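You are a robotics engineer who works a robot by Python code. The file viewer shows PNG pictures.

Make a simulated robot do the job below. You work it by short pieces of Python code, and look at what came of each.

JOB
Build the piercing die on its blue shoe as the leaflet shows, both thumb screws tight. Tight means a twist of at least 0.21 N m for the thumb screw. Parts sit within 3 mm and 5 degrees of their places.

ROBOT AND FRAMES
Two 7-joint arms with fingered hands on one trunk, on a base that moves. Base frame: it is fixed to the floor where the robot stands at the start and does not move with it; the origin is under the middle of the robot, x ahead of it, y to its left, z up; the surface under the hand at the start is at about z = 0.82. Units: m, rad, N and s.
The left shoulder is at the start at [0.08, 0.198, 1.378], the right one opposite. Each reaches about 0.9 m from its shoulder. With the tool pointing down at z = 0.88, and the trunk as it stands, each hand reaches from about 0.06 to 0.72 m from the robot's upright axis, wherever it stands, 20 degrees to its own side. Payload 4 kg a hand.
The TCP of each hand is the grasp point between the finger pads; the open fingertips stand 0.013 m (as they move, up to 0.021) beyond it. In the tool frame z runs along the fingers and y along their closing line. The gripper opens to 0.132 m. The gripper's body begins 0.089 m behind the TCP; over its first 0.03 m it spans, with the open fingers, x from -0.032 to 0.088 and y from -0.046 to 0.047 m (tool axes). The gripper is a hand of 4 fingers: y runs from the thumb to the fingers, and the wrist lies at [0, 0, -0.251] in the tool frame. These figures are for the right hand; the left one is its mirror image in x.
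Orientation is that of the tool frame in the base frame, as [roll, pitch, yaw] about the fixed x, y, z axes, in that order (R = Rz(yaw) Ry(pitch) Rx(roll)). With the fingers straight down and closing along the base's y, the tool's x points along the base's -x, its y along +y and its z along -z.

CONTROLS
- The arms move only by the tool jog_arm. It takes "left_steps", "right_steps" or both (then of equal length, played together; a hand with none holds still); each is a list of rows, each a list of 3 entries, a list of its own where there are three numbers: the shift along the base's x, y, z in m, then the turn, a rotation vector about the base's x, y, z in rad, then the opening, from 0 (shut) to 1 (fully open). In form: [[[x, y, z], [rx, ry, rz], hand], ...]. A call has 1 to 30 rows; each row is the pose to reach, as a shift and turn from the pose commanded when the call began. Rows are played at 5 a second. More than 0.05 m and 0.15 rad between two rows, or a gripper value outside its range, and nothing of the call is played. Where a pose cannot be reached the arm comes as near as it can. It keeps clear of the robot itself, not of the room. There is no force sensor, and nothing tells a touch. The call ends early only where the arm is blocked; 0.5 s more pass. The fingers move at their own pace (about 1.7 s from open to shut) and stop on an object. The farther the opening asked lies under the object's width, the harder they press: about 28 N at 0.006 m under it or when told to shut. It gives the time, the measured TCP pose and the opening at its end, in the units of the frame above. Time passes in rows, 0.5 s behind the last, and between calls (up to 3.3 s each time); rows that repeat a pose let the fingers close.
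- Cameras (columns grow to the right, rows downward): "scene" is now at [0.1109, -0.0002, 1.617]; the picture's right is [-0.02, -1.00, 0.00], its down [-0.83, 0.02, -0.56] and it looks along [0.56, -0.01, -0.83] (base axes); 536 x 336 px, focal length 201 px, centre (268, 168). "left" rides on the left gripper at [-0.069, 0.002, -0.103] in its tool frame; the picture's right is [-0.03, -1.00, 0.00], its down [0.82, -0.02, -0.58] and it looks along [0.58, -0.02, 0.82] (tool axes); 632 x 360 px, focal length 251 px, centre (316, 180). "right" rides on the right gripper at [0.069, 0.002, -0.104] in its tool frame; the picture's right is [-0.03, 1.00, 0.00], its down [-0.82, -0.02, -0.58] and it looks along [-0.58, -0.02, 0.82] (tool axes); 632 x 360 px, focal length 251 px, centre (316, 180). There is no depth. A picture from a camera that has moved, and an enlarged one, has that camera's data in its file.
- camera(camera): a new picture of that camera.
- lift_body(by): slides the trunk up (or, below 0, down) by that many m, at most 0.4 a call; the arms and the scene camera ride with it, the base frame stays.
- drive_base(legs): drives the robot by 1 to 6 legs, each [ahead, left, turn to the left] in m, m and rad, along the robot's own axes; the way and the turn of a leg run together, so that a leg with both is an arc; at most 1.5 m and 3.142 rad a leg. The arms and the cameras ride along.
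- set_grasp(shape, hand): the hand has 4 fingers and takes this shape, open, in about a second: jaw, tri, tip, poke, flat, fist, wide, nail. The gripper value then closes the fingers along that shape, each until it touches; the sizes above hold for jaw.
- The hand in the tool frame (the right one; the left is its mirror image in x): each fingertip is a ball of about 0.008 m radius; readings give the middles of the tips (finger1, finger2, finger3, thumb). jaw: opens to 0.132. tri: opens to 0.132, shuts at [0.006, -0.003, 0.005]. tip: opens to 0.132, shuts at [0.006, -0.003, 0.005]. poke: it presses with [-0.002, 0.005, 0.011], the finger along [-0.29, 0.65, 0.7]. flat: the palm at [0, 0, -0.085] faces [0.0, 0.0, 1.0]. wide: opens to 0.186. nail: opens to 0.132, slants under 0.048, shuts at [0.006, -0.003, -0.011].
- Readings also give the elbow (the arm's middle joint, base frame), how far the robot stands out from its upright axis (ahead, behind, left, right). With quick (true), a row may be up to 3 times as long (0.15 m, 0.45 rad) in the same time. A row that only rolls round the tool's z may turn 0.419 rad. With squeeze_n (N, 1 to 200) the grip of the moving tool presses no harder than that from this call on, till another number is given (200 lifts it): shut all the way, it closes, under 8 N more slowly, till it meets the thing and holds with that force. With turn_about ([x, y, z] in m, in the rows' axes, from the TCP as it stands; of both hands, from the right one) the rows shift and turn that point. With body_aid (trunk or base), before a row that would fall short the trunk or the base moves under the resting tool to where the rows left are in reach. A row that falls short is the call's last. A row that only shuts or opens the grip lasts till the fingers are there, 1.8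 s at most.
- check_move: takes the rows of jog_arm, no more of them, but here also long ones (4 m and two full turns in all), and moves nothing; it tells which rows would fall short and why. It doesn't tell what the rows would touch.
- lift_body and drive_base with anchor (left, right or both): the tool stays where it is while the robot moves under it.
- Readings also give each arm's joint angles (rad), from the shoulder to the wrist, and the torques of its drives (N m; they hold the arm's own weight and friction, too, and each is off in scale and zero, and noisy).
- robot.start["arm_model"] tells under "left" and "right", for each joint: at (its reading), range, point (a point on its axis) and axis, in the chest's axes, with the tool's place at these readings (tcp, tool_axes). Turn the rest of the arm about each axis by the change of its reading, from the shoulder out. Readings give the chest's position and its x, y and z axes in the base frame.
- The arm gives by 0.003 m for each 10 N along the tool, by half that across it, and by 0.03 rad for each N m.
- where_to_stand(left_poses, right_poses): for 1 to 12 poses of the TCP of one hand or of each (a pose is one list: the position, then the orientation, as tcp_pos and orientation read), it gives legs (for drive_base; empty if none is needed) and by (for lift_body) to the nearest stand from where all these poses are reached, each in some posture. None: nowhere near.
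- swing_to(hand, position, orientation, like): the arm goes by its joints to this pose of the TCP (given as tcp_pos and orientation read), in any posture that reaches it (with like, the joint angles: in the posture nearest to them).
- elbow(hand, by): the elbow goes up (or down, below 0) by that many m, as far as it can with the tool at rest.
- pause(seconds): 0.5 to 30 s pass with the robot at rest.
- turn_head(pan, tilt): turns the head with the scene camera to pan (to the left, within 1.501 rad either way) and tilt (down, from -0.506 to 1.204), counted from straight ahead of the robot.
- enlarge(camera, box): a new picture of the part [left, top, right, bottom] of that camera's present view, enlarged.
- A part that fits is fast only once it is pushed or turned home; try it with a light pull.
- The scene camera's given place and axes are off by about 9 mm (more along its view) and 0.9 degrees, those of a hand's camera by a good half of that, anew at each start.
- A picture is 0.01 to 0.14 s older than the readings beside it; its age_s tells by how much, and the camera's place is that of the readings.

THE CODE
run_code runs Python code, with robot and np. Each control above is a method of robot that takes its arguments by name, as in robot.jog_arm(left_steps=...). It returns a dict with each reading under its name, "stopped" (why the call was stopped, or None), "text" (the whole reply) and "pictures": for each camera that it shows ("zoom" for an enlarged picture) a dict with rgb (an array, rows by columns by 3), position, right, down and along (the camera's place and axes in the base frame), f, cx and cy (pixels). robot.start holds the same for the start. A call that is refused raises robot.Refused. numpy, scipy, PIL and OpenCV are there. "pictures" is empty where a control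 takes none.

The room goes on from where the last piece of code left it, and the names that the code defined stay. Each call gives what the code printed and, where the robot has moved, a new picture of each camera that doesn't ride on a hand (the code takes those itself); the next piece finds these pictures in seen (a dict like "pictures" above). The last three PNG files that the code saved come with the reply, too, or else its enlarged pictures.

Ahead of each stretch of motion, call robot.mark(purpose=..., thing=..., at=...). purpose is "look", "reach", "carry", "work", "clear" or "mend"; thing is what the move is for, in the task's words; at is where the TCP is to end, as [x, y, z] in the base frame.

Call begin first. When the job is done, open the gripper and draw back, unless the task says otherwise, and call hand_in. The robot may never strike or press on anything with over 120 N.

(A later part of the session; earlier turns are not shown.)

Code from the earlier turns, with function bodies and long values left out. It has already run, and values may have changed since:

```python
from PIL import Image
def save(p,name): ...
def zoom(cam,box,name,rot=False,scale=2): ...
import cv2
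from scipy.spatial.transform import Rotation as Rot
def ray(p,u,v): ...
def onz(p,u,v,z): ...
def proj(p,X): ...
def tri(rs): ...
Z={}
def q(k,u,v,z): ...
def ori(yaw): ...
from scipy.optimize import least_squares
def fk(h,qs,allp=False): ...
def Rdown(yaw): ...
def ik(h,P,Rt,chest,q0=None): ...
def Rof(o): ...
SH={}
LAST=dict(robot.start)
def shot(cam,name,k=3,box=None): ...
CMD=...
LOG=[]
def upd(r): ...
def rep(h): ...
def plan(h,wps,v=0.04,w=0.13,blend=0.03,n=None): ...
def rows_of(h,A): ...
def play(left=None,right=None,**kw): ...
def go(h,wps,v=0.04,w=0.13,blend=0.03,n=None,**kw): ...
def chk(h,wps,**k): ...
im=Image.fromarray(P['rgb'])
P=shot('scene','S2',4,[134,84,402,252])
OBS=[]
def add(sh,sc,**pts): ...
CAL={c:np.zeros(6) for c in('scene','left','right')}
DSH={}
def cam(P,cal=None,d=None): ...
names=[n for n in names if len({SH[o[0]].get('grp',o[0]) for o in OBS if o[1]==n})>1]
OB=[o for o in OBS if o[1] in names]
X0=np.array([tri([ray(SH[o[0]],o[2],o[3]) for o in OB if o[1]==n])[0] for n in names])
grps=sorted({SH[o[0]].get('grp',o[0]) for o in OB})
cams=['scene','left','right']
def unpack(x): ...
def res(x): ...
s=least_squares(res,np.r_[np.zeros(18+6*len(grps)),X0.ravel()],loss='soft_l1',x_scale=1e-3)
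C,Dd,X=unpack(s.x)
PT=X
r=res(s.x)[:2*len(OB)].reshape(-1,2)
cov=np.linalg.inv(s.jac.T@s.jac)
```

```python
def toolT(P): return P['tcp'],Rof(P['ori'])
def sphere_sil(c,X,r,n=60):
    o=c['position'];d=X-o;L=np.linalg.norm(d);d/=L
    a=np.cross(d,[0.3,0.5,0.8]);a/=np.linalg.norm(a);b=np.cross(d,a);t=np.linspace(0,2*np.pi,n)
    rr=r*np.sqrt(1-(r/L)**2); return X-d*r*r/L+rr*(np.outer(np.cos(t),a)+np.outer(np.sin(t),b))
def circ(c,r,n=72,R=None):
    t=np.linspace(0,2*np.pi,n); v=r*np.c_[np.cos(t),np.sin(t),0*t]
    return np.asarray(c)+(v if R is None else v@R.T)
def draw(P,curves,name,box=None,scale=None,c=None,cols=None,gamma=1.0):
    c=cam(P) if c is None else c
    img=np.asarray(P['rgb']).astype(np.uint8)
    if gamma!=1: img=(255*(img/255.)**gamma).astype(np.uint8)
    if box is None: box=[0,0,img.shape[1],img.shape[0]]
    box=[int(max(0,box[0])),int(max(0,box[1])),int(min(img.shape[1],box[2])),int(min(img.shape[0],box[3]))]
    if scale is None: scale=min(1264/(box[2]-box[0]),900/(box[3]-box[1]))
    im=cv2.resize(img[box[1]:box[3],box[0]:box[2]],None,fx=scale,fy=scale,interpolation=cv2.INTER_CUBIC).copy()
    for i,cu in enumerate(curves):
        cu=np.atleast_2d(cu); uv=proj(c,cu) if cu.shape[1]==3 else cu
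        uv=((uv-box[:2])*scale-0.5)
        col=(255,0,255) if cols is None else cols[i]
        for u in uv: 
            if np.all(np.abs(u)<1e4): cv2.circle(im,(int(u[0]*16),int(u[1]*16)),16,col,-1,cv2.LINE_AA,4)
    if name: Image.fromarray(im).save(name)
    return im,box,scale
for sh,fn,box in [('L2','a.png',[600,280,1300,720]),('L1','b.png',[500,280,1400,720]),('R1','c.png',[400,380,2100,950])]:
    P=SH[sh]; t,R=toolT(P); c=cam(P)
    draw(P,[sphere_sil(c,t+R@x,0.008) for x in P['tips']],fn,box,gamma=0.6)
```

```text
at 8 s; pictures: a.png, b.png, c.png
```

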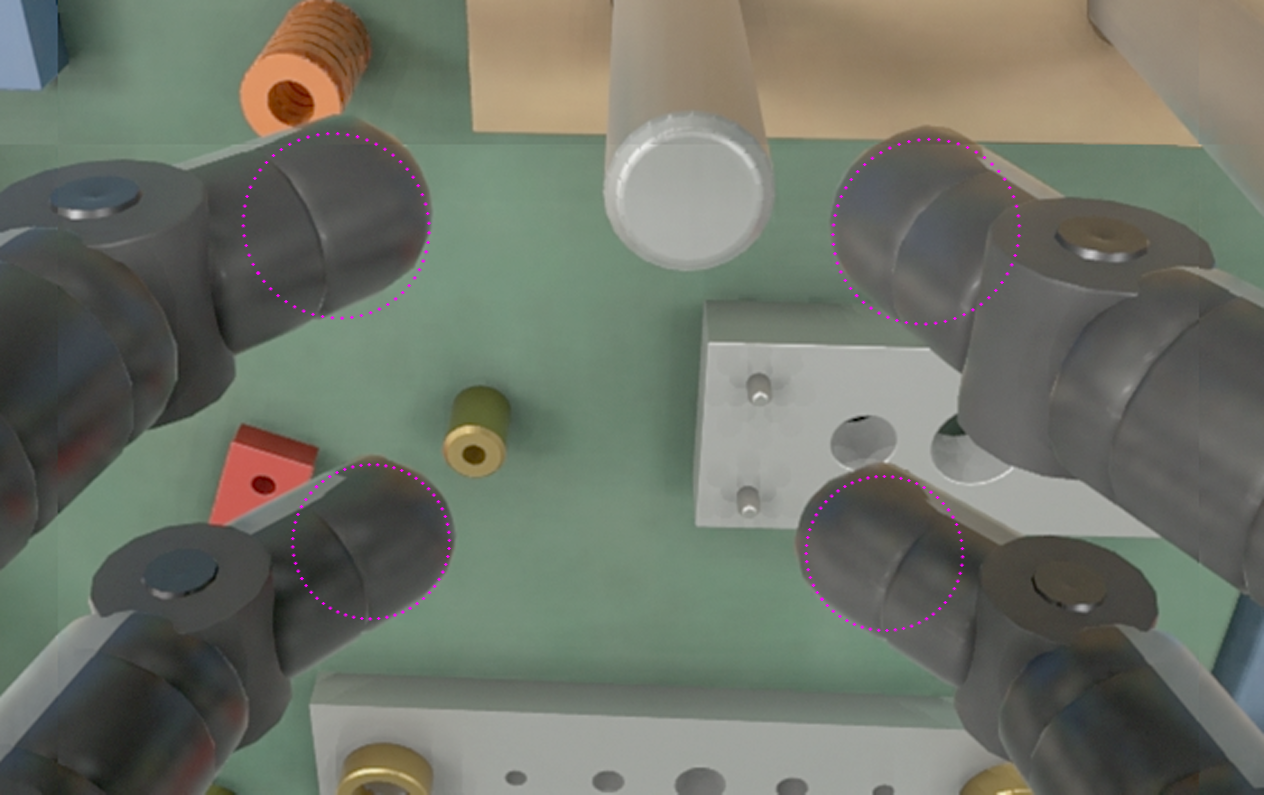

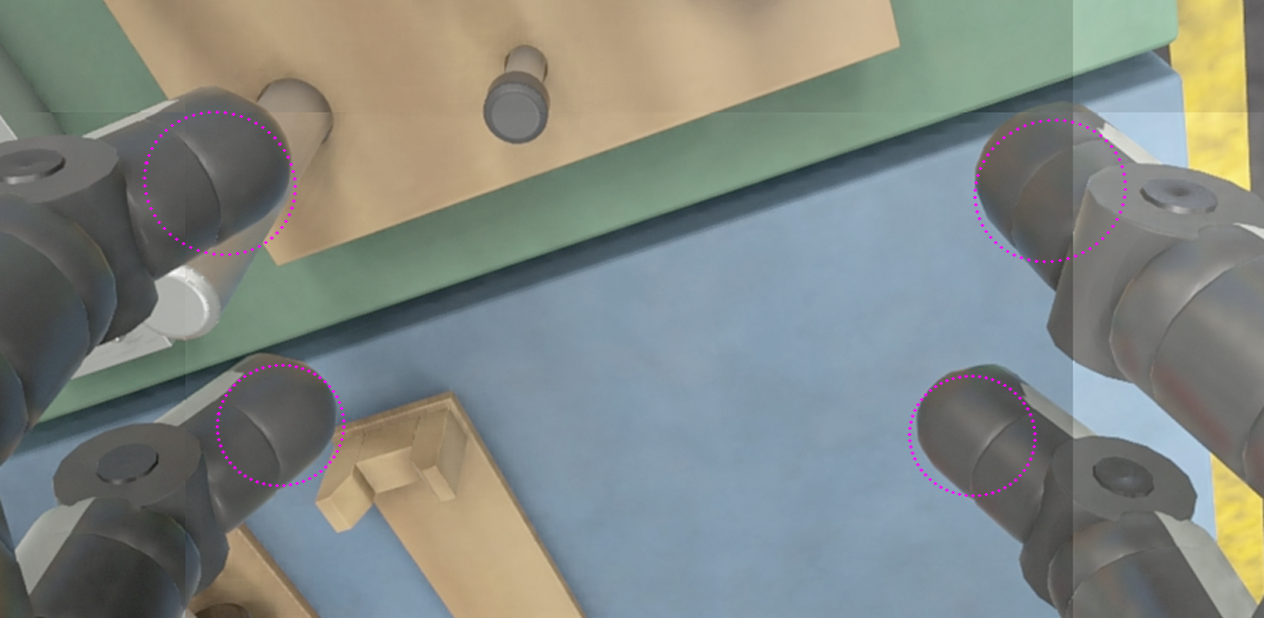

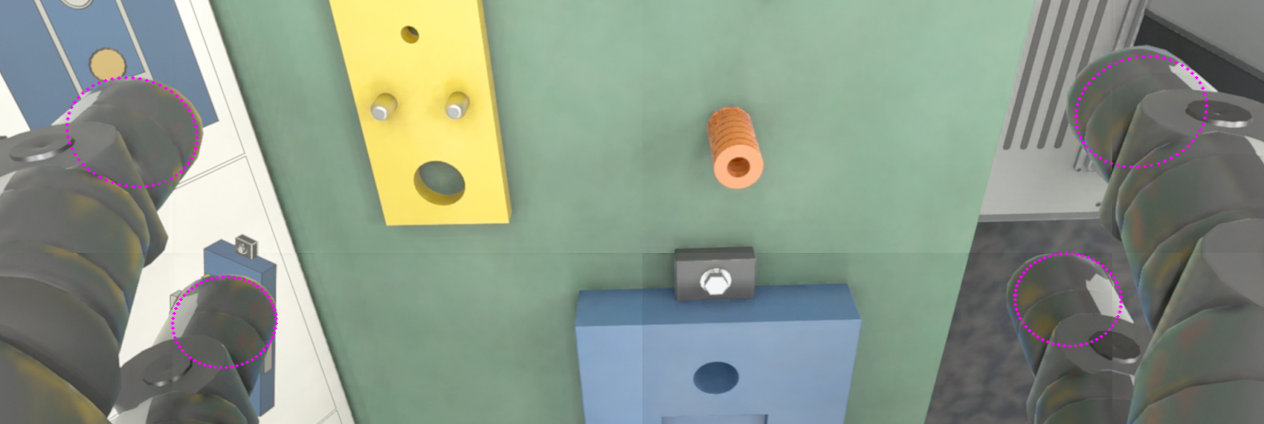

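```python
from scipy.ndimage import map_coordinates, gaussian_filter, gaussian_filter1d
def fimg(P):
    if '_f' not in P: P['_f']=np.sqrt(np.asarray(P['rgb']).astype(np.float32)+8)*16
    return P['_f']
def edges(P,uv,nrm,sr,sig=1.0,pol=0,minq=1.5):
    """strongest colour edge along the normals; uv in continuous pixel coords"""
    F=fimg(P); s=np.arange(-sr-3,sr+3.01,0.5); tg=np.c_[-nrm[:,1],nrm[:,0]]
    prof=0
    for k in(-1,0,1):
        Q=uv[:,None,:]+s[None,:,None]*nrm[:,None,:]+k*tg[:,None,:]-0.5
        prof=prof+np.stack([map_coordinates(F[...,c],[Q[...,1],Q[...,0]],order=1,mode='nearest') for c in range(3)],-1)/3
    g=gaussian_filter1d(prof,sig*2,axis=1,order=1)*2
    G=np.linalg.norm(g,axis=2) if pol==0 else np.maximum(0,pol*g.sum(2)/1.73)
    Gw=G*np.exp(-0.5*(s/(1.2*sr))**2); Gw[:,np.abs(s)>sr]=0
    i=Gw.argmax(1).clip(1,len(s)-2); a=np.arange(len(i)); y0,y1,y2=G[a,i-1],G[a,i],G[a,i+1]
    off=s[i]+0.5*np.clip(0.5*(y0-y2)/(y0-2*y1+y2-1e-9),-1,1)
    ok=(y1>minq)&(y1>=y0)&(y1>=y2)&(uv[:,0]>2)&(uv[:,1]>2)&(uv[:,0]<F.shape[1]-2)&(uv[:,1]<F.shape[0]-2)
    return uv+off[:,None]*nrm,ok
def rays(c,uv):
    d=c['along']+np.outer((uv[:,0]-c['cx'])/c['f'],c['right'])+np.outer((uv[:,1]-c['cy'])/c['f'],c['down']); return d
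def onzs(c,uv,z):
    d=rays(c,np.atleast_2d(uv)); return c['position']+d*((z-c['position'][2])/d[:,2])[:,None]
def fitcirc(P,C0,r0,sr=0.0015,ang=None,fixr=False,pol=0,c=None,n=90,it=3,sig=1.0):
    c=cam(P) if c is None else c; C=np.array(C0,float); r=r0
    ppm=c['f']/((C-c['position'])@c['along'])
    if ang is None: t=np.linspace(0,2*np.pi,n,endpoint=False)
    else:
        t=np.concatenate([np.radians(np.linspace(a,b,max(4,int(n*(b-a)/270)))) for a,b in np.reshape(ang,(-1,2))])
    for k in range(it):
        e=np.c_[np.cos(t),np.sin(t),0*t]; uv=proj(c,C+r*e); tg=proj(c,C+r*e+1e-5*np.c_[-e[:,1],e[:,0],0*t])-uv
        nr=np.c_[tg[:,1],-tg[:,0]]; nr/=np.linalg.norm(nr,axis=1)[:,None]; nr*=np.sign(((proj(c,C+(r+1e-4)*e)-uv)*nr).sum(1))[:,None]
        E,ok=edges(P,uv,nr,max(2.0,sr*ppm/(1.8**k)),pol=pol,sig=sig)
        if ok.sum()<8: return None
        W=onzs(c,E[ok],C[2])[:,:2]
        f=lambda x:(np.linalg.norm(W-x[:2],axis=1)-(r0 if fixr else x[2]))*ppm
        s=least_squares(f,np.r_[C[:2],r],loss='cauchy',f_scale=max(0.5,2.0/(k+1)**2),x_scale=1e-3); C[:2]=s.x[:2]; r=r0 if fixr else s.x[2]
    e=np.abs(f(s.x)); return dict(C=C,r=r,inl=(e<0.8).sum()/len(t),E=E[ok],uv=proj(c,C),ppm=ppm)
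RAD=dict(hr=.0116,hl=.0096,tl=.0031,tr=.0031,yb=.012,yc=.0056,ys1=.003,ys2=.003,rr1=.0029,rr2=.0029,rl1=.0029,rl2=.0029,s1=.0041,s2=.0041,s3=.0041,s4=.0041,br=.0028,bl=.0028,bb=.0053,hc=.0076,h2=.0046,h3=.0046,h1=.003,h4=.003,dr=.0076)
for sh in ['R0','R1','L1','L2','S1','Zparts','Zshoe']:
    P=SH[sh]; out=[];cur=[]
    for n,r0 in RAD.items():
        uv=proj(cam(P),PT[n])
        if not(5<uv[0]<P['rgb'].shape[1]-5 and 5<uv[1]<P['rgb'].shape[0]-5): continue
        f=fitcirc(P,PT[n],r0,0.0012)
        if f and f['inl']>0.6: out.append('%s d%.1f (%.1f %.1f) %.2f'%(n,f['r']*2e3,*((f['C']-PT[n])[:2]*1e3),f['inl']))
    print(sh,out)
```

```text
R0 ['hr d23.3 (0.4 0.1) 0.94', 'hl d19.2 (0.3 0.0) 0.86', 'tr d7.3 (0.3 0.1) 0.97', 'yb d23.1 (0.7 0.4) 1.00', 'yc d12.9 (0.4 0.2) 0.98', 'ys1 d6.9 (0.3 0.1) 1.00', 'rr1 d6.6 (0.3 -0.1) 0.89', 'rr2 d6.6 (0.3 0.2) 0.93', 's1 d9.0 (1.4 0.4) 1.00', 's4 d9.3 (0.4 -0.1) 0.99', 'br d5.7 (0.3 -0.2) 1.00', 'dr d15.8 (1.0 0.5) 0.74']
R1 ['hr d23.1 (0.0 0.8) 0.79', 'hl d18.7 (-0.2 1.2) 0.86', 'tr d7.0 (-0.2 0.8) 0.89', 'yb d23.2 (0.3 0.7) 1.00', 'yc d13.2 (0.1 0.4) 1.00', 'ys1 d7.1 (0.0 0.3) 1.00', 'ys2 d7.2 (-0.1 0.5) 0.98', 'rr1 d6.6 (-0.5 0.3) 0.91', 'rr2 d6.5 (-0.5 0.7) 0.92', 'rl1 d5.6 (0.6 2.1) 0.87', 'rl2 d5.5 (0.7 2.6) 0.94', 's1 d8.7 (0.6 0.6) 0.80', 's2 d9.0 (0.5 1.2) 1.00', 's3 d8.9 (0.0 1.5) 1.00', 's4 d9.3 (0.1 0.2) 0.99', 'br d6.0 (-0.2 0.4) 0.77', 'dr d15.2 (0.2 -0.4) 0.74']
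L1 ['bl d6.0 (0.7 0.6) 1.00', 'hc d16.0 (0.2 0.7) 0.91', 'h2 d10.0 (0.1 0.6) 1.00', 'h3 d10.0 (0.1 0.7) 1.00', 'h1 d6.7 (-0.2 0.4) 1.00', 'dr d16.3 (-0.2 0.4) 0.91']
L2 ['tl d7.6 (0.3 0.0) 1.00', 'tr d7.5 (0.4 0.2) 0.88', 'rl2 d6.3 (0.7 0.1) 1.00', 's2 d9.2 (0.7 0.5) 1.00', 's3 d9.3 (0.3 -0.0) 0.89', 'bl d5.8 (0.9 0.2) 1.00', 'bb d11.7 (1.7 -0.0) 1.00', 'hc d15.7 (1.0 0.3) 0.68', 'h2 d9.7 (0.8 0.3) 0.72', 'h3 d9.8 (1.0 0.4) 0.97', 'h1 d6.3 (0.5 0.2) 0.70', 'h4 d6.6 (1.2 0.5) 1.00', 'dr d16.3 (0.2 -0.1) 0.77']
S1 ['hr d23.2 (0.1 -0.2) 1.00', 'hl d19.2 (0.1 -0.3) 0.98', 'tl d7.2 (-0.1 -0.3) 1.00', 'tr d7.1 (-0.3 -0.5) 1.00', 'yb d23.2 (-0.1 -0.0) 1.00', 'yc d13.0 (-0.3 -0.2) 1.00', 'ys1 d6.7 (-0.6 -0.2) 1.00', 'ys2 d6.7 (-0.7 0.0) 1.00', 'rr1 d6.4 (-0.2 -0.6) 1.00', 'rr2 d6.5 (-0.3 -0.3) 1.00', 'rl1 d5.8 (-0.2 -0.6) 1.00', 'rl2 d5.9 (0.1 -0.1) 1.00', 's1 d8.5 (0.2 -0.6) 1.00', 's2 d8.8 (0.2 -0.1) 1.00', 's3 d8.4 (-0.3 -0.3) 0.98', 's4 d9.1 (0.0 -0.5) 1.00', 'br d5.6 (-0.2 -0.6) 1.00', 'bl d5.7 (0.6 0.1) 0.83', 'bb d11.8 (0.4 -0.6) 0.84', 'hc d15.9 (0.2 -0.4) 0.96', 'h2 d9.5 (0.1 -0.6) 1.00', 'h3 d9.5 (-0.1 -0.4) 1.00', 'h1 d6.3 (-0.1 -0.5) 1.00', 'h4 d6.2 (0.3 -0.5) 0.97', 'dr d16.0 (-0.2 -0.7) 0.98']
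Zparts ['tl d7.5 (-0.4 -0.1) 1.00', 'rl1 d6.3 (-0.6 -0.3) 1.00', 'rl2 d6.3 (-0.3 0.1) 1.00', 's1 d9.2 (-0.1 -0.1) 1.00', 's2 d9.1 (-0.2 0.0) 1.00', 's3 d9.3 (-0.2 -0.0) 0.99', 'bl d5.9 (0.2 0.3) 1.00', 'bb d11.8 (-0.1 -0.2) 1.00', 'hc d16.0 (-0.3 -0.3) 0.99', 'h2 d9.7 (-0.4 -0.4) 1.00', 'h3 d9.7 (-0.4 -0.2) 1.00', 'h1 d6.6 (-0.6 -0.5) 1.00', 'h4 d6.6 (-0.2 0.0) 1.00', 'dr d16.3 (-0.5 -0.5) 0.92']
Zshoe ['hr d23.3 (0.0 -0.0) 1.00', 'hl d19.2 (-0.0 -0.2) 1.00', 'tl d7.5 (-0.3 -0.2) 1.00', 'tr d7.5 (-0.6 -0.3) 1.00']
at 8 s; pictures: none, as the robot has not moved
```

```python
RAD=dict(hr=.0116,hl=.0096,tl=.00375,tr=.00375,yb=.0116,yc=.0065,ys1=.0035,ys2=.0035,rr1=.0033,rr2=.0033,rl1=.0033,rl2=.0033,s1=.0046,s2=.0046,s3=.0046,s4=.0046,br=.003,bl=.003,bb=.0059,hc=.008,h2=.005,h3=.005,h1=.0033,h4=.0033,dr=.0081)
ZG=[['s_br','s_fr','s_bl','s_fl','hr','hl','p1','p2','p3','p4'],['s1','s2','s3','s4'],['bl','br','bb'],['rl1','rl2','rr1','rr2'],['h1','h2','h3','h4','hc'],['yc','yb','ys1','ys2'],['tl','tr'],['st_fl','st_br','st_bl'],['pu_l','pu_r'],['PB','PS']]
MAN=[(o[0],o[1],o[2]+0.5*o[4],o[3]+0.5*o[4],1.3*o[4]) for o in OBS if o[1] not in RAD]
AUTO={}
GONE=set()
def auto(sh,only=None,minin=0.8,verbose=True):
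    P=SH[sh]; out=[]
    for n,r0 in RAD.items():
        if n in GONE and only is None or (only is not None and n not in only): continue
        c=cam(P)
        if (PT[n]-c['position'])@c['along']<0.05: continue
        uv=proj(c,PT[n])
        if not(8<uv[0]<P['rgb'].shape[1]-8 and 8<uv[1]<P['rgb'].shape[0]-8): continue
        f=fitcirc(P,PT[n],r0,0.0014)
        if f and f['inl']>minin and abs(f['r']-r0)<0.00035 and np.linalg.norm(f['C']-PT[n])<0.003:
            AUTO[(sh,n)]=(sh,n,*f['uv'],max(0.3,f['ppm']*0.00007)); out.append('%s(%.1f %.1f)'%(n,*((f['C']-PT[n])[:2]*1e3)))
    if verbose: print(sh,' '.join(out))
EXTRA=[]
def ba(verbose=True):
    ob=MAN+list(AUTO.values()); G=lambda s:SH[s].get('grp',s)
    names=[n for n in sorted({o[1] for o in ob}) if len({G(o[0]) for o in ob if o[1]==n})>1]
    ob=[o for o in ob if o[1] in names]; grps=sorted({G(o[0]) for o in ob}); shs=sorted({o[0] for o in ob}); ni={n:i for i,n in enumerate(names)}
    by={s:(np.array([ni[o[1]] for o in ob if o[0]==s]),np.array([o[2:5] for o in ob if o[0]==s])) for s in shs}
    def unp(x): return dict(zip(cams,x[:18].reshape(3,6))),dict(zip(grps,x[18:18+6*len(grps)].reshape(-1,6))),x[18+6*len(grps):].reshape(-1,3)
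    def res(x):
        C,Dd,X=unp(x); r=[]
        for s in shs:
            i,a=by[s]; r.append(((proj(cam(SH[s],C[SH[s]['cam']],Dd[G(s)]),X[i])-a[:,:2])/a[:,2:]).ravel())
        r+=[C['scene']/([.006,.006,.012]+[.01]*3),C['left']/([.003,.003,.006]+[.006]*3),C['right']/([.003,.003,.006]+[.006]*3)]+[Dd[g]/([.0003]*3+[.0013]*3) for g in grps]
        for g in ZG:
            zs=np.array([X[ni[n],2] for n in g if n in ni])
            if len(zs)>1: r.append((zs-zs.mean())/.0001)
        for e in EXTRA: r.append(e(C,{n:X[i] for n,i in ni.items()}))
        return np.concatenate(r)
    x0=np.r_[np.concatenate([CAL[c] for c in cams]),np.concatenate([DSH.get(g,np.zeros(6)) for g in grps]),np.concatenate([PT[n] for n in names])]
    s=least_squares(res,x0,loss='soft_l1',f_scale=2,x_scale=1e-3,max_nfev=25)
    C,Dd,X=unp(s.x); CAL.update(C); DSH.update(Dd); PT.update(dict(zip(names,X)))
    r=res(s.x); k=0; bad=[]
    for sh in shs:
        for i in by[sh][0]:
            if np.abs(r[k:k+2]).max()>2.5: bad.append((sh,names[i],np.round(r[k:k+2],1)))
            k+=2
    sd=np.sqrt(np.diag(np.linalg.inv(s.jac.T@s.jac)))
    if verbose:
        print('rms',r[:k].std(),'bad',bad)
        for j,c in enumerate(cams): print(c,np.round(C[c]*1e3,1),'+-',np.round(sd[6*j:6*j+6]*1e3,1))
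        print({g:np.round(Dd[g]*1e3,1).tolist() for g in grps})
for sh in ['R0','R1','L1','L2','S0','S1','S2','Zparts','Zshoe']: auto(sh)
ba()
for n in sorted(PT): print(n,PT[n])
```

```text
R0 hr(0.4 0.1) hl(0.3 0.0) tr(0.3 0.1) yb(0.7 0.4) yc(0.4 0.2) ys1(0.3 0.1) rr2(0.3 0.2) s1(1.4 0.4) s4(0.4 -0.1) br(0.3 -0.2)
R1 hr(-0.0 0.9) hl(-0.2 1.2) tr(-0.2 0.8) yb(0.3 0.7) yc(0.1 0.4) ys1(0.0 0.3) ys2(-0.1 0.5) rr1(-0.5 0.3) rr2(-0.5 0.7) s2(0.5 1.2) s3(0.0 1.5) s4(0.1 0.2)
L1 bl(0.7 0.6) hc(0.2 0.7) h2(0.1 0.6) h3(0.1 0.7) h1(-0.2 0.4) dr(-0.2 0.4)
L2 tl(0.3 0.0) rl2(0.7 0.1) s2(0.7 0.5) s3(0.3 -0.0) bl(0.9 0.2) bb(1.7 -0.0) h3(1.0 0.4) h4(1.2 0.5)
S0 hr(0.0 -0.1) hl(-0.0 -0.3) tl(-0.4 -0.2) tr(-0.5 -0.4) rl2(-0.2 0.1) s1(-0.1 -0.2) s2(-0.1 -0.0) s3(-0.5 -0.2) bl(-0.0 0.1) bb(0.1 -0.3) hc(-0.4 -0.3) h2(-0.6 -0.5) h3(-0.6 -0.3) h1(-0.6 -0.5) h4(-0.2 -0.1) dr(-0.6 -0.6)
S1 hr(0.1 -0.2) hl(0.1 -0.3) tl(-0.1 -0.3) tr(-0.3 -0.5) yb(-0.1 -0.0) yc(-0.3 -0.2) ys1(-0.6 -0.2) ys2(-0.7 0.0) rr1(-0.2 -0.6) rr2(-0.3 -0.3) s1(0.2 -0.6) s2(0.2 -0.1) s4(0.0 -0.5) br(-0.2 -0.6) bl(0.5 0.0) bb(0.4 -0.5) hc(0.2 -0.4) h2(0.1 -0.6) h3(-0.1 -0.4) h1(-0.1 -0.5) h4(0.3 -0.5) dr(-0.2 -0.7)
S2 hr(0.0 -0.1) hl(0.0 -0.2) tl(-0.3 -0.3) tr(-0.6 -0.4) yb(-0.3 0.1) yc(-0.5 -0.0) ys1(-0.7 -0.2) ys2(-0.8 0.1) rr1(-0.3 -0.5) rr2(-0.3 -0.2) rl2(-0.1 -0.1) s1(-0.0 -0.4) s2(0.1 -0.2) s3(-0.3 -0.2) s4(-0.1 -0.4) br(-0.2 -0.5) bl(0.2 0.1) bb(0.2 -0.4) hc(-0.1 -0.4) h2(-0.4 -0.4) h3(-0.4 -0.4) h4(-0.1 -0.2)
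Zparts tl(-0.4 -0.1) rl1(-0.6 -0.3) rl2(-0.3 0.1) s1(-0.1 -0.1) s2(-0.2 0.0) s3(-0.2 -0.0) bl(0.2 0.3) bb(-0.1 -0.2) hc(-0.3 -0.3) h2(-0.4 -0.4) h3(-0.4 -0.2) h1(-0.6 -0.5) h4(-0.2 0.0) dr(-0.5 -0.5)
Zshoe hr(0.0 -0.0) hl(-0.0 -0.2) tl(-0.3 -0.2) tr(-0.6 -0.3)
rms 0.2863480480220038 bad []
scene [ -4.2   4.6 -20.2  11.5   1.2  -4.2] +- [1.4 2.  2.8 1.5 1.7 1.5]
left [ 1.1  0.6 -2.7 -3.8 -6.6  4.7] +- [0.6 1.8 2.5 1.7 1.9 1.8]
right [ 1.1  0.2  6.7  5.3 -0.3  5. ] +- [0.5 1.8 2.5 1.1 1.4 1.7]
{'L1': [0.1, -0.0, 0.0, 0.1, 0.1, -0.2], 'L2': [-0.1, 0.0, -0.0, -0.3, -0.4, 0.4], 'R0': [0.0, 0.2, -0.2, -0.1, 0.2, 0.5], 'R1': [-0.0, -0.2, 0.2, 0.3, -0.2, -0.3], 'S0': [-0.0, 0.0, -0.0, 0.0, 0.0, 0.1], 'S1': [0.0, -0.0, -0.0, 0.1, -0.0, -0.1], 'S2': [0.0, 0.0, 0.0, 0.1, 0.0, -0.0]}
PB [0.5884 0.3002 0.9586]
PS [0.588  0.3894 0.9586]
bb [0.8728 0.159  0.8426]
bl [0.7122 0.2554 0.8426]
br [ 0.5204 -0.2883  0.8426]
dr [0.706  0.3537 0.8425]
h1 [0.8445 0.3776 0.8344]
h2 [0.8437 0.3487 0.8344]
h3 [0.8419 0.2907 0.8344]
h4 [0.8412 0.2618 0.8344]
hc [0.8428 0.3197 0.8344]
hl [0.4751 0.1241 0.8503]
hr [ 0.4754 -0.0717  0.8503]
p1 [0.5032 0.0964 0.8503]
p2 [ 0.5036 -0.0442  0.8503]
p3 [ 0.4471 -0.0441  0.8503]
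p4 [0.4468 0.0963 0.8503]
pu_b [0.5243 0.3449 0.8925]
pu_l [0.5242 0.3998 0.8922]
pu_r [0.5247 0.2904 0.8922]
rl1 [0.7641 0.1849 0.8286]
rl2 [0.732  0.1966 0.8305]
rr1 [ 0.4367 -0.3024  0.8305]
rr2 [ 0.4573 -0.2753  0.8305]
s1 [0.7148 0.0895 0.8586]
s2 [0.6554 0.1243 0.8586]
s3 [0.6151 0.2242 0.8586]
s4 [ 0.4703 -0.1986  0.8586]
s_bl [0.5445 0.161  0.8503]
s_br [ 0.5449 -0.1086  0.8503]
s_fl [0.4053 0.1604 0.8503]
s_fr [ 0.4058 -0.1084  0.8503]
sc_l [0.4595 0.3796 0.882 ]
shank [0.5964 0.0934 0.8713]
st_bl [0.6185 0.4305 0.861 ]
st_br [0.6194 0.261  0.861 ]
st_fl [0.4297 0.4298 0.861 ]
tl [0.5962 0.1515 0.8384]
tr [0.5963 0.0356 0.8384]
yb [ 0.6032 -0.1794  0.8307]
yc [ 0.6023 -0.2773  0.8307]
ys1 [ 0.6026 -0.2483  0.8307]
ys2 [ 0.6021 -0.3063  0.8307]
at 8 s; pictures: none, as the robot has not moved
```

```python
def shotn(cam_,name,k=3,box=None):
    P=shot(cam_,name,k,box); P['name']=name; return P
def small(P,fn,w=1264):
    im=Image.fromarray(P['rgb']); im.resize((w,int(im.height*w/im.width)),Image.LANCZOS).save(fn)
robot.mark(purpose='reach',thing='thick guide pillar',at=[0.6064,0.3002,0.943])
go('left',[([0.6064,0.3002,0.99],None,None),([0.6064,0.3002,0.943],None,None)],v=0.025)
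P=shotn('left','L3',3); auto('L3')
t,R=toolT(P); c=cam(P)
draw(P,[sphere_sil(c,t+R@x,0.008) for x in P['tips']]+[circ(PT['PB'],0.011),circ([*PT['PB'][:2],0.861],0.011)],'a.png',gamma=0.8)
print(P['tips'])
```

```text
left t 9.4 tcp [0.6047 0.2999 0.944 ] meas-cmd mm [-1.7 -0.3  1. ] rot mrad [-5.  1.  6.] open 0.0351 stop None
   q [0.197, 0.323, 0.949, 0.382, 2.468, 2.033, 0.7] tau [0.28, 15.53, 12.06, 6.18, 0.09, -0.11, 0.06] chest [0.0037, 0.0003, 1.3811]
L3 tl(0.2 -0.4) s2(0.1 -0.5) hc(0.8 -0.9) h2(0.9 -0.9) h3(0.8 -0.9) h1(0.8 -0.8) h4(0.7 -0.9)
[[-0.0179  0.0263  0.0054]
 [ 0.0181  0.0266  0.0061]
 [ 0.018  -0.0256  0.0058]
 [-0.0186 -0.0255  0.005 ]]
at 9 s; pictures: scene, a.png
```

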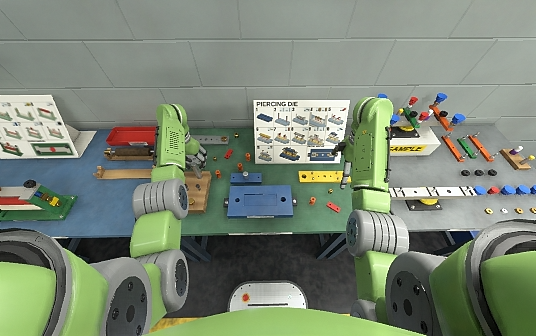

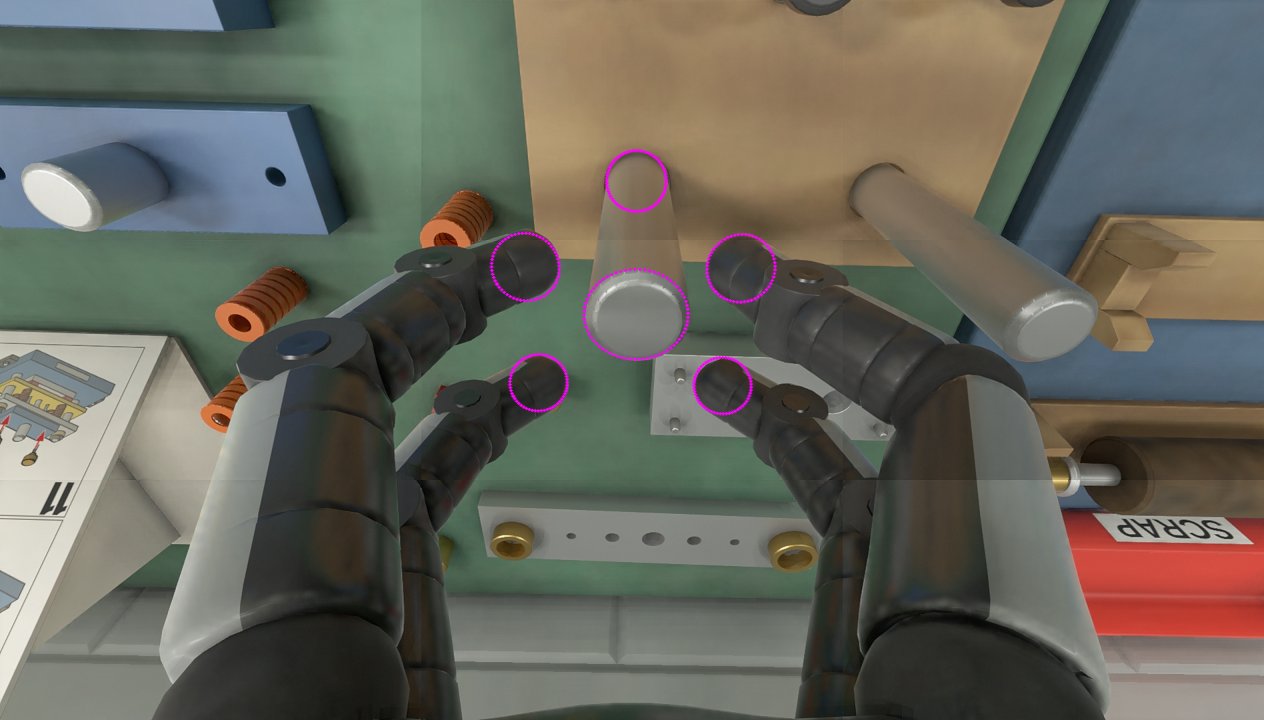

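```python
for sh in ['L1','L2','L3','Zstand','S1']:
    for n,r0 in [('PB',.0095),('PS',.0075),('shank',.0095)]:
        try: f=fitcirc(SH[sh],PT[n],r0,0.0008)
        except Exception as e: f=None
        if f: print(sh,n,round(f['r']*2e3,1),np.round((f['C']-PT[n])*1e3,1),round(f['inl'],2))
ba()
P=SH['L3']; c=cam(P)
draw(P,[circ(PT['PB']-[0,0,.0012],0.011),circ(PT['PB'],0.0098),circ([*PT['PB'][:2],0.861],0.0116)],'a.png',[800,200,1120,560])
print(PT['PB'],PT['hr'],PT['hl'])
```

```text
L1 PB 19.3 [0.6 0.7 0. ] 0.41
L1 PS 15.6 [-0.1  0.1  0. ] 0.12
L2 PB 19.0 [0.2 0.4 0. ] 0.51
L2 PS 14.5 [0.6 0.7 0. ] 0.61
L2 shank 20.5 [ 0.1 -0.5  0. ] 0.81
L3 PB 18.9 [0.7 0.3 0. ] 0.52
L3 PS 15.3 [0.8 0.6 0. ] 0.26
L3 shank 20.4 [ 0.1 -1.2  0. ] 0.58
Zstand PB 19.2 [0.5 0.8 0. ] 0.66
Zstand PS 15.9 [-1.  -0.3  0. ] 0.39
S1 PB 21.1 [-1.   0.2  0. ] 0.76
S1 PS 16.9 [-3.4  1.9  0. ] 0.39
S1 shank 23.9 [-0.6 -0.3  0. ] 0.93
rms 0.2818006313731197 bad []
scene [ -4.2   4.7 -20.1  11.7   1.3  -4.3] +- [1.3 2.  2.8 1.5 1.7 1.5]
left [ 1.1  0.5 -2.9 -3.6 -6.4  4.1] +- [0.6 1.8 2.5 1.6 1.6 1.7]
right [ 1.   0.2  6.6  5.3 -0.4  4.9] +- [0.5 1.8 2.5 1.1 1.4 1.7]
{'L1': [0.1, -0.0, 0.0, 0.0, -0.2, 0.2], 'L2': [-0.2, 0.1, 0.1, -0.7, -0.9, 0.8], 'L3': [0.1, -0.0, -0.1, 0.5, 0.8, -0.9], 'R0': [0.0, 0.2, -0.1, -0.1, 0.1, 0.5], 'R1': [-0.0, -0.2, 0.2, 0.4, -0.1, -0.3], 'S0': [-0.0, 0.0, -0.0, 0.0, 0.0, 0.1], 'S1': [0.0, -0.0, -0.0, 0.1, -0.0, -0.1], 'S2': [0.0, 0.0, 0.0, 0.1, 0.0, -0.0]}
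[0.5884 0.3    0.9587] [ 0.4754 -0.0718  0.8505] [0.4751 0.124  0.8505]
at 9 s; pictures: a.png
```

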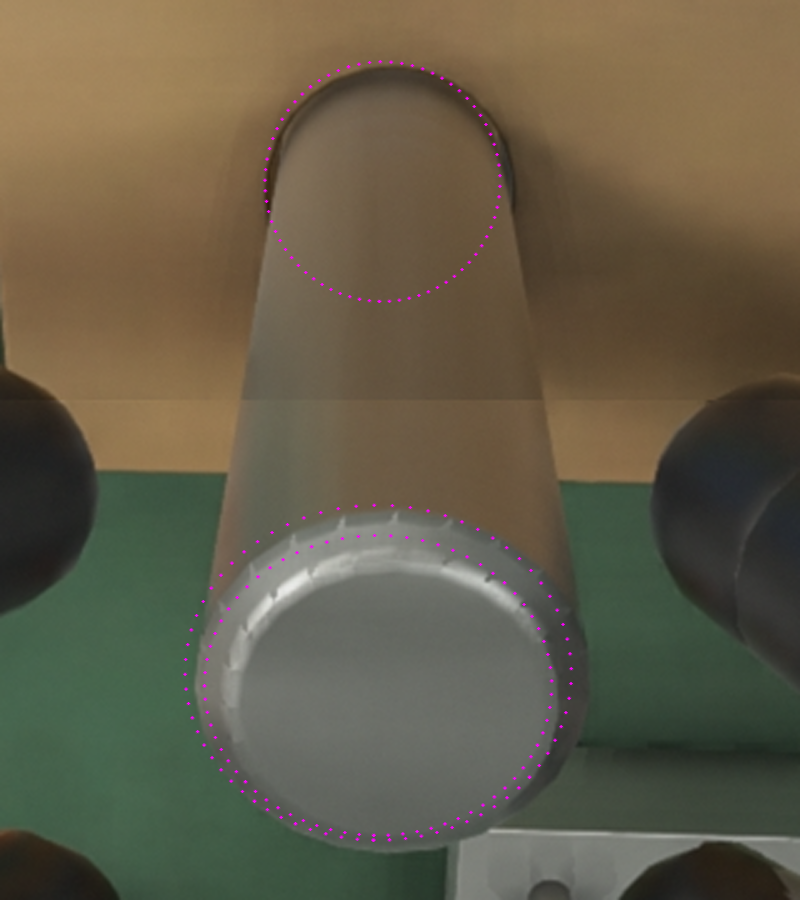

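```python
def meas(h): return np.array(LAST[h+'_tcp_pos'])
def grip(h,width,shift=(0,0,0),hold=1,**kw):
    c=CMD[h]; a=np.r_[c['p']+shift,c['yaw'],c['g']]; b=a.copy(); b[4]=width/0.132
    A=([a] if np.any(shift) else [])+[b]*hold
    r=play(**{h:np.array(A)},**kw); print('   tips',LAST[h+'_fingertips']); return r
grip('left',0.015,[0.002,0.0006,0])
P=shotn('left','L4',3,[211,60,421,240]); small(P,'a.png',632)
```

```text
left t 10.8 tcp [0.6068 0.301  0.9443] meas-cmd mm [-1.6  0.2  1.3] rot mrad [-6. -1.  6.] open 0.0171 stop None
   q [0.197, 0.333, 0.941, 0.38, 2.47, 2.028, 0.702] tau [0.05, 15.85, 12.75, 6.18, 0.07, 0.09, 0.0] chest [0.0038, 0.0005, 1.3811]
   tips [[-0.0177, 0.0162, 0.0055], [0.0177, 0.0051, 0.0012], [0.0186, -0.0075, 0.001], [-0.0179, -0.0158, 0.0049]]
at 11 s; pictures: scene, a.png
```

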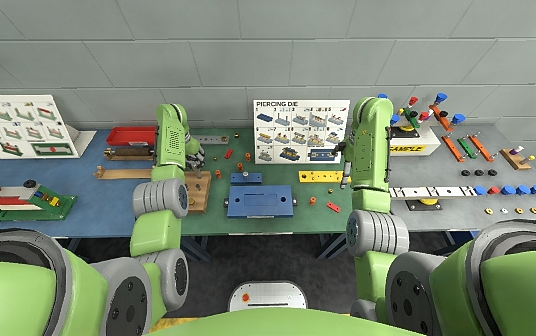

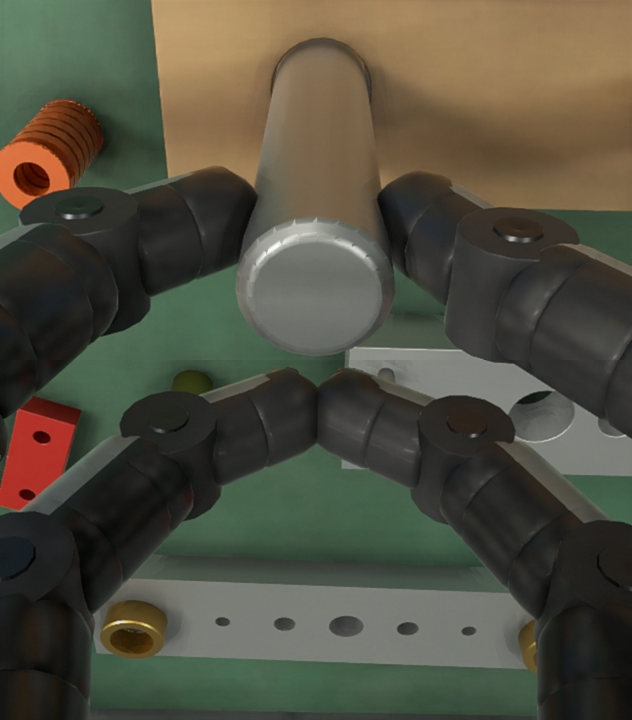

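```python
robot.mark(purpose='carry',thing='thick guide pillar',at=[0.4934,-0.0718,0.935])
p=CMD['left']['p'].copy()
go('left',[(p+[0,0,0.065],None,None)],v=0.018)
print(LAST['left_fingertips'])
P=shotn('left','L5',3,[211,0,421,240]); small(P,'a.png',632)
zoom('scene',[170,140,230,200],'b.png')
```

```text
left t 12.5 tcp [0.6088 0.3005 1.008 ] meas-cmd mm [ 0.4 -0.3  0. ] rot mrad [-6. -3.  6.] open 0.0152 stop None
   q [0.197, 0.347, 1.084, 0.339, 2.365, 2.206, 0.599] tau [0.49, 16.41, 11.78, 5.57, 0.04, -0.06, 0.02] chest [0.0034, 0.0002, 1.3811]
[[-0.0177, 0.0162, 0.0055], [0.018, 0.0146, 0.0052], [0.0182, -0.0141, 0.0047], [-0.0192, -0.0143, 0.0051]]
at 12 s; pictures: scene, a.png, b.png
```

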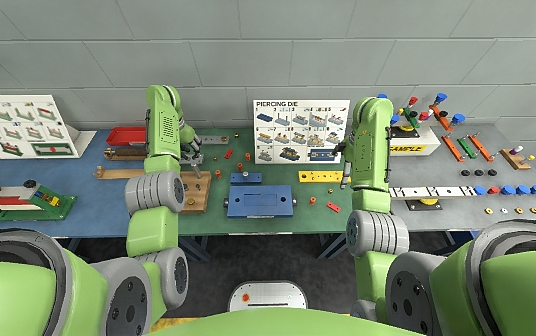

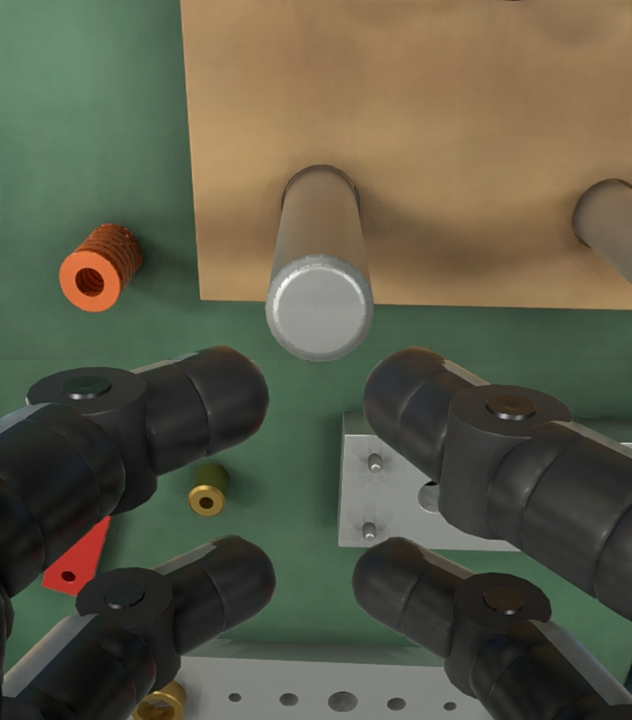

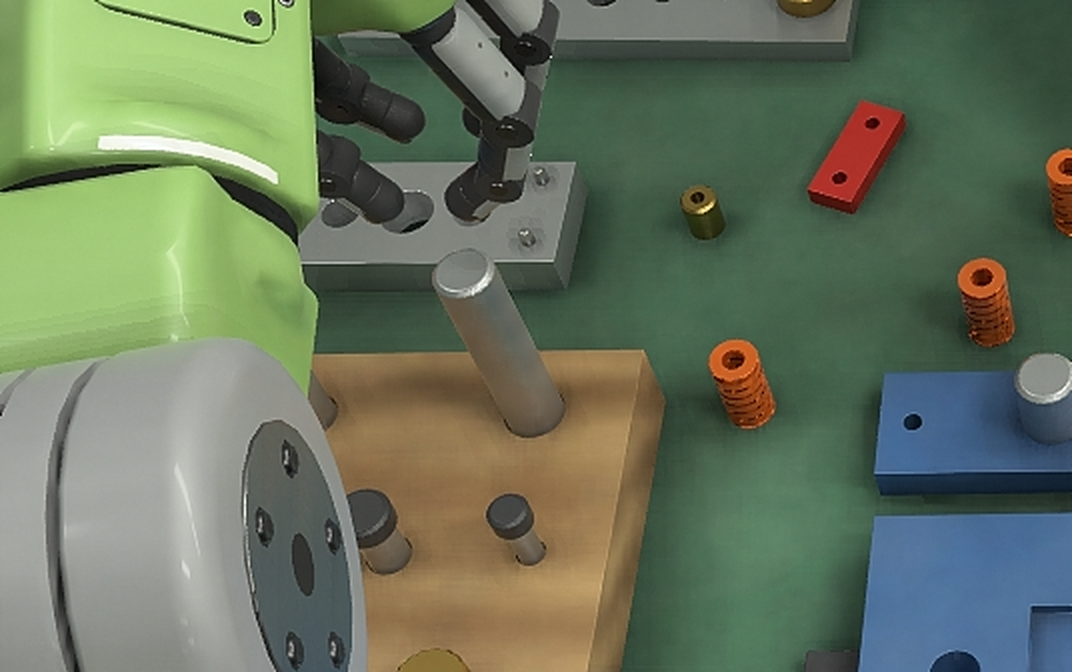

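```python
robot.mark(purpose='mend',thing='thick guide pillar',at=[0.607,0.3006,0.93])
go('left',[([0.6084,0.3008,0.985],None,0.28),([0.6084,0.3008,0.93],None,None)],v=0.025)
grip('left',0.0)
P=shotn('left','L6',3,[211,60,421,240]); small(P,'a.png',632)
p=CMD['left']['p'].copy()
go('left',[(p+[-0.001,0,0.012],None,None)],v=0.006)
print(LAST['left_fingertips'])
P=shotn('left','L7',3,[211,60,421,240]); small(P,'b.png',632)
```

```text
left t 14.0 tcp [0.6091 0.3011 0.9324] meas-cmd mm [0.7 0.3 2.4] rot mrad [-6. -1.  6.] open 0.0371 stop None
   q [0.197, 0.353, 0.892, 0.38, 2.492, 1.984, 0.724] tau [0.54, 15.49, 11.98, 6.06, 0.11, -0.08, 0.01] chest [0.0037, 0.0003, 1.3815]
left t 15.3 tcp [0.6079 0.3008 0.9315] meas-cmd mm [-0.5  0.   1.5] rot mrad [-6. -1.  6.] open 0.0199 stop None
   q [0.197, 0.347, 0.895, 0.382, 2.492, 1.986, 0.724] tau [0.14, 15.58, 12.25, 6.16, 0.07, -0.01, 0.0] chest [0.0037, 0.0003, 1.3815]
   tips [[-0.018, 0.019, 0.0059], [0.0186, 0.013, 0.0049], [0.0184, -0.0138, 0.0046], [-0.019, -0.0196, 0.0051]]
left t 16.6 tcp [0.6073 0.3004 0.9429] meas-cmd mm [-0.1 -0.4  0.9] rot mrad [-5. -3.  6.] open 0.0121 stop None
   q [0.197, 0.335, 0.934, 0.382, 2.471, 2.025, 0.703] tau [0.39, 17.27, 13.19, 7.08, 0.05, -0.12, 0.07] chest [0.0041, 0.0005, 1.3815]
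[[-0.0189, 0.0152, 0.0041], [0.0183, 0.0042, 0.0038], [0.0177, -0.0036, 0.0047], [-0.0192, -0.0156, 0.0038]]
at 17 s; pictures: scene, a.png, b.png
```

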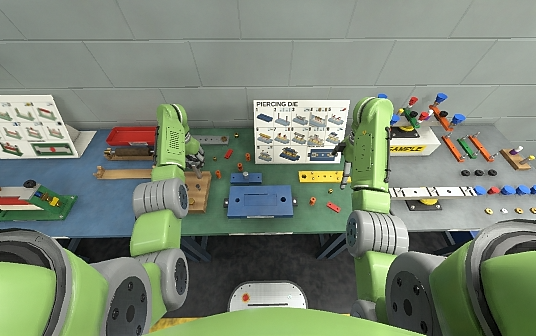

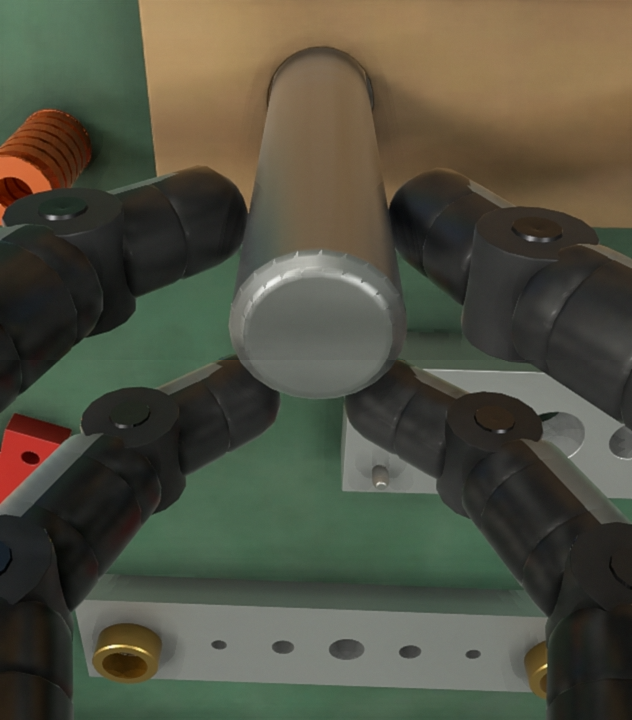

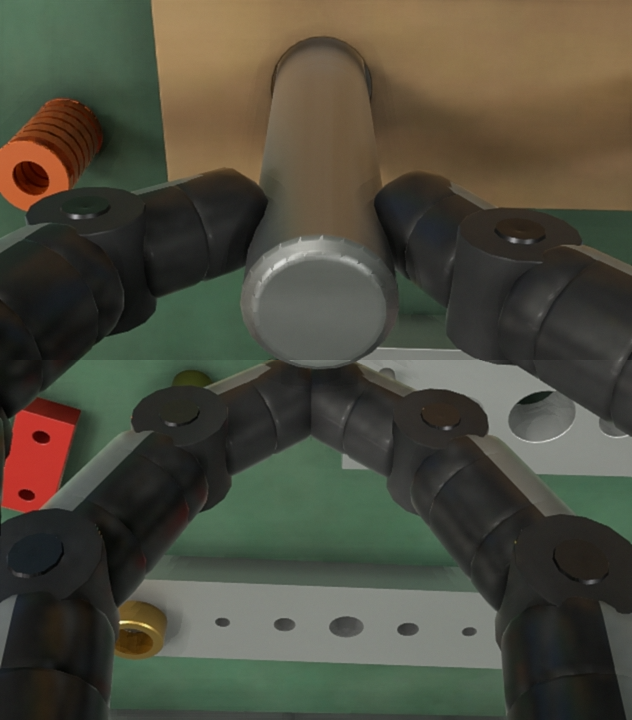

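```python
P=shotn('left','L8',3,[211,60,421,240]); small(P,'a.png',632)
def fit3d(P,C0,r,ang,sr=0.002,pol=0):
    """fit a horizontal circle of known radius, free in x,y,z"""
    c=cam(P); f=fitcirc(P,C0,r,sr,ang=ang,pol=pol)
    if f is None: return None
    return c['position']+(f['C']-c['position'])*r/f['r'],f
for sh,z in [('L3',.9575),('L4',.9575),('L5',.9575),('L6',.9575),('L7',.9615),('L8',.9615)]:
    f=fitcirc(SH[sh],[.589,.3006,z],.011,0.002,ang=[-80,80])
    print(sh,f['C'],round(f['r']*2e3,2),f['inl'])
print([(l['time'],l['left_fingertips'][0],l['left_opening']) for l in LOG[-6:]])
```

```text
L3 [0.5899 0.3002 0.9575] 20.55 0.6792452830188679
L4 [0.5904 0.3    0.9575] 20.61 0.6415094339622641
L5 [0.5902 0.3004 0.9575] 20.44 0.6037735849056604
L6 [0.5889 0.3004 0.9575] 22.44 0.9245283018867925
L7 [0.5907 0.3014 0.9615] 19.79 0.5471698113207547
L8 [0.5908 0.3014 0.9615] 19.71 0.5471698113207547
[(9.4, [-0.0179, 0.0263, 0.0054], 0.0351), (10.8, [-0.0177, 0.0162, 0.0055], 0.0171), (12.5, [-0.0177, 0.0162, 0.0055], 0.0152), (14.0, [-0.0186, 0.0257, 0.0042], 0.0371), (15.3, [-0.018, 0.019, 0.0059], 0.0199), (16.6, [-0.0189, 0.0152, 0.0041], 0.0121)]
at 17 s; pictures: a.png
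```

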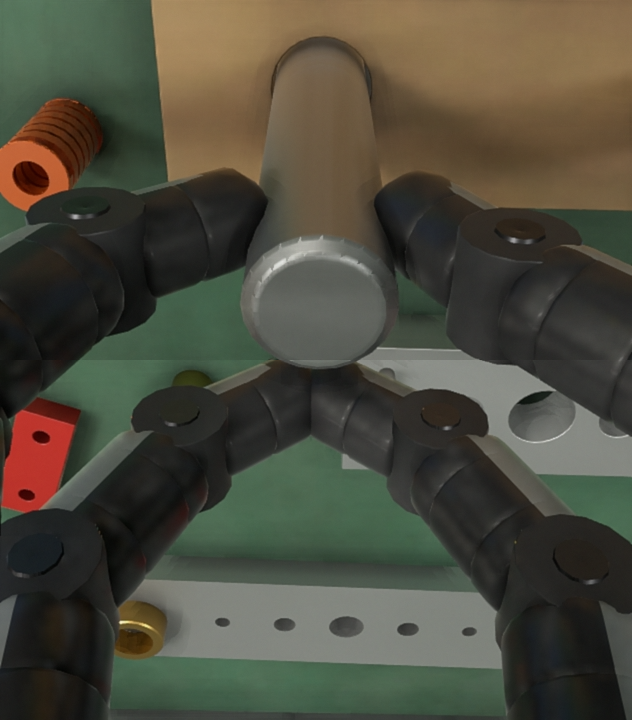

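```python
robot.mark(purpose='carry',thing='thick guide pillar',at=[0.4934,-0.0718,0.935])
p=CMD['left']['p'].copy()
go('left',[(p+[0,0,0.016],None,None)],v=0.008)
print(LAST['left_fingertips'])
P=shotn('left','L9',3,[211,60,421,240]); small(P,'b.png',632)
```

```text
left t 17.7 tcp [0.6068 0.301  0.9598] meas-cmd mm [-0.6  0.2  1.8] rot mrad [-6. -5.  2.] open 0.0122 stop None
   q [0.195, 0.328, 0.977, 0.379, 2.445, 2.072, 0.679] tau [-0.04, 18.5, 13.47, 6.62, -0.06, 0.1, 0.03] chest [0.0041, 0.0006, 1.3815]
[[-0.0189, 0.0152, 0.0041], [0.0174, 0.0052, 0.0053], [0.0177, -0.0036, 0.0047], [-0.0192, -0.0156, 0.0038]]
at 18 s; pictures: scene, b.png
```

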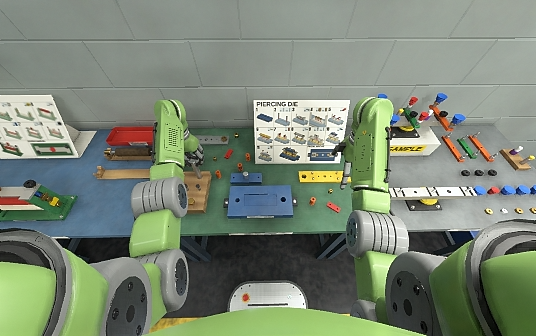

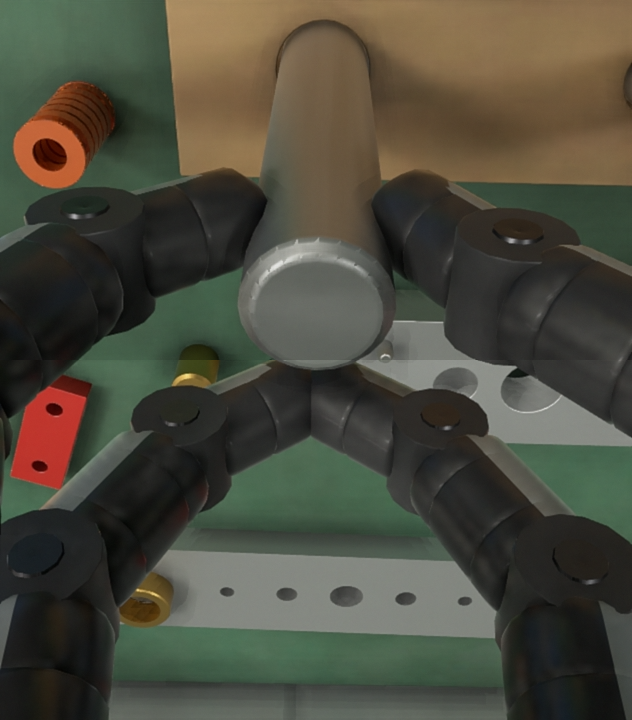

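```python
p=CMD['left']['p'].copy()
go('left',[([p[0],p[1],1.012],None,None),([0.56,0.15,1.012],None,None),([0.4934,-0.04,1.0],None,None)],v=0.028,blend=0.02)
print(LAST['left_fingertips'])
GONE.add('PB')
P=shotn('left','L10',3); auto('L10'); small(P,'a.png')
P=shotn('right','R2',4); auto('R2'); small(P,'b.png')
```

```text
left t 22.2 tcp [ 0.4944 -0.0415  1.0022] meas-cmd mm [ 1.  -1.5  2.2] rot mrad [-2.  3.  3.] open 0.0002 stop None
   q [-0.522, 0.028, 1.208, 0.658, 2.213, 2.431, 1.164] tau [0.53, 12.32, 11.99, 5.97, 0.04, 0.02, -0.01] chest [0.0032, -0.0012, 1.3819]
[[-0.0178, 0.004, 0.0043], [0.0174, 0.0052, 0.0053], [0.0182, -0.0054, 0.0047], [-0.0184, -0.0046, 0.0038]]
L10 hr(0.1 0.0) hl(-0.1 0.6) tl(0.1 0.8) yc(0.4 -0.2) ys1(0.4 -0.1) ys2(0.4 -0.2) rr1(0.2 -0.3) rr2(0.2 -0.2) s3(0.3 1.0) s4(0.2 -0.2) br(0.4 -0.2) bl(0.5 1.0) h2(0.8 1.6) h1(0.8 1.7) dr(0.3 1.0)
R2 yb(0.9 1.3) yc(0.8 0.6) ys1(0.8 0.8) ys2(0.7 0.4) rr1(-0.3 0.6) rr2(-0.2 0.8) s4(-0.0 1.4) br(0.3 0.6)
at 22 s; pictures: scene, a.png, b.png
```

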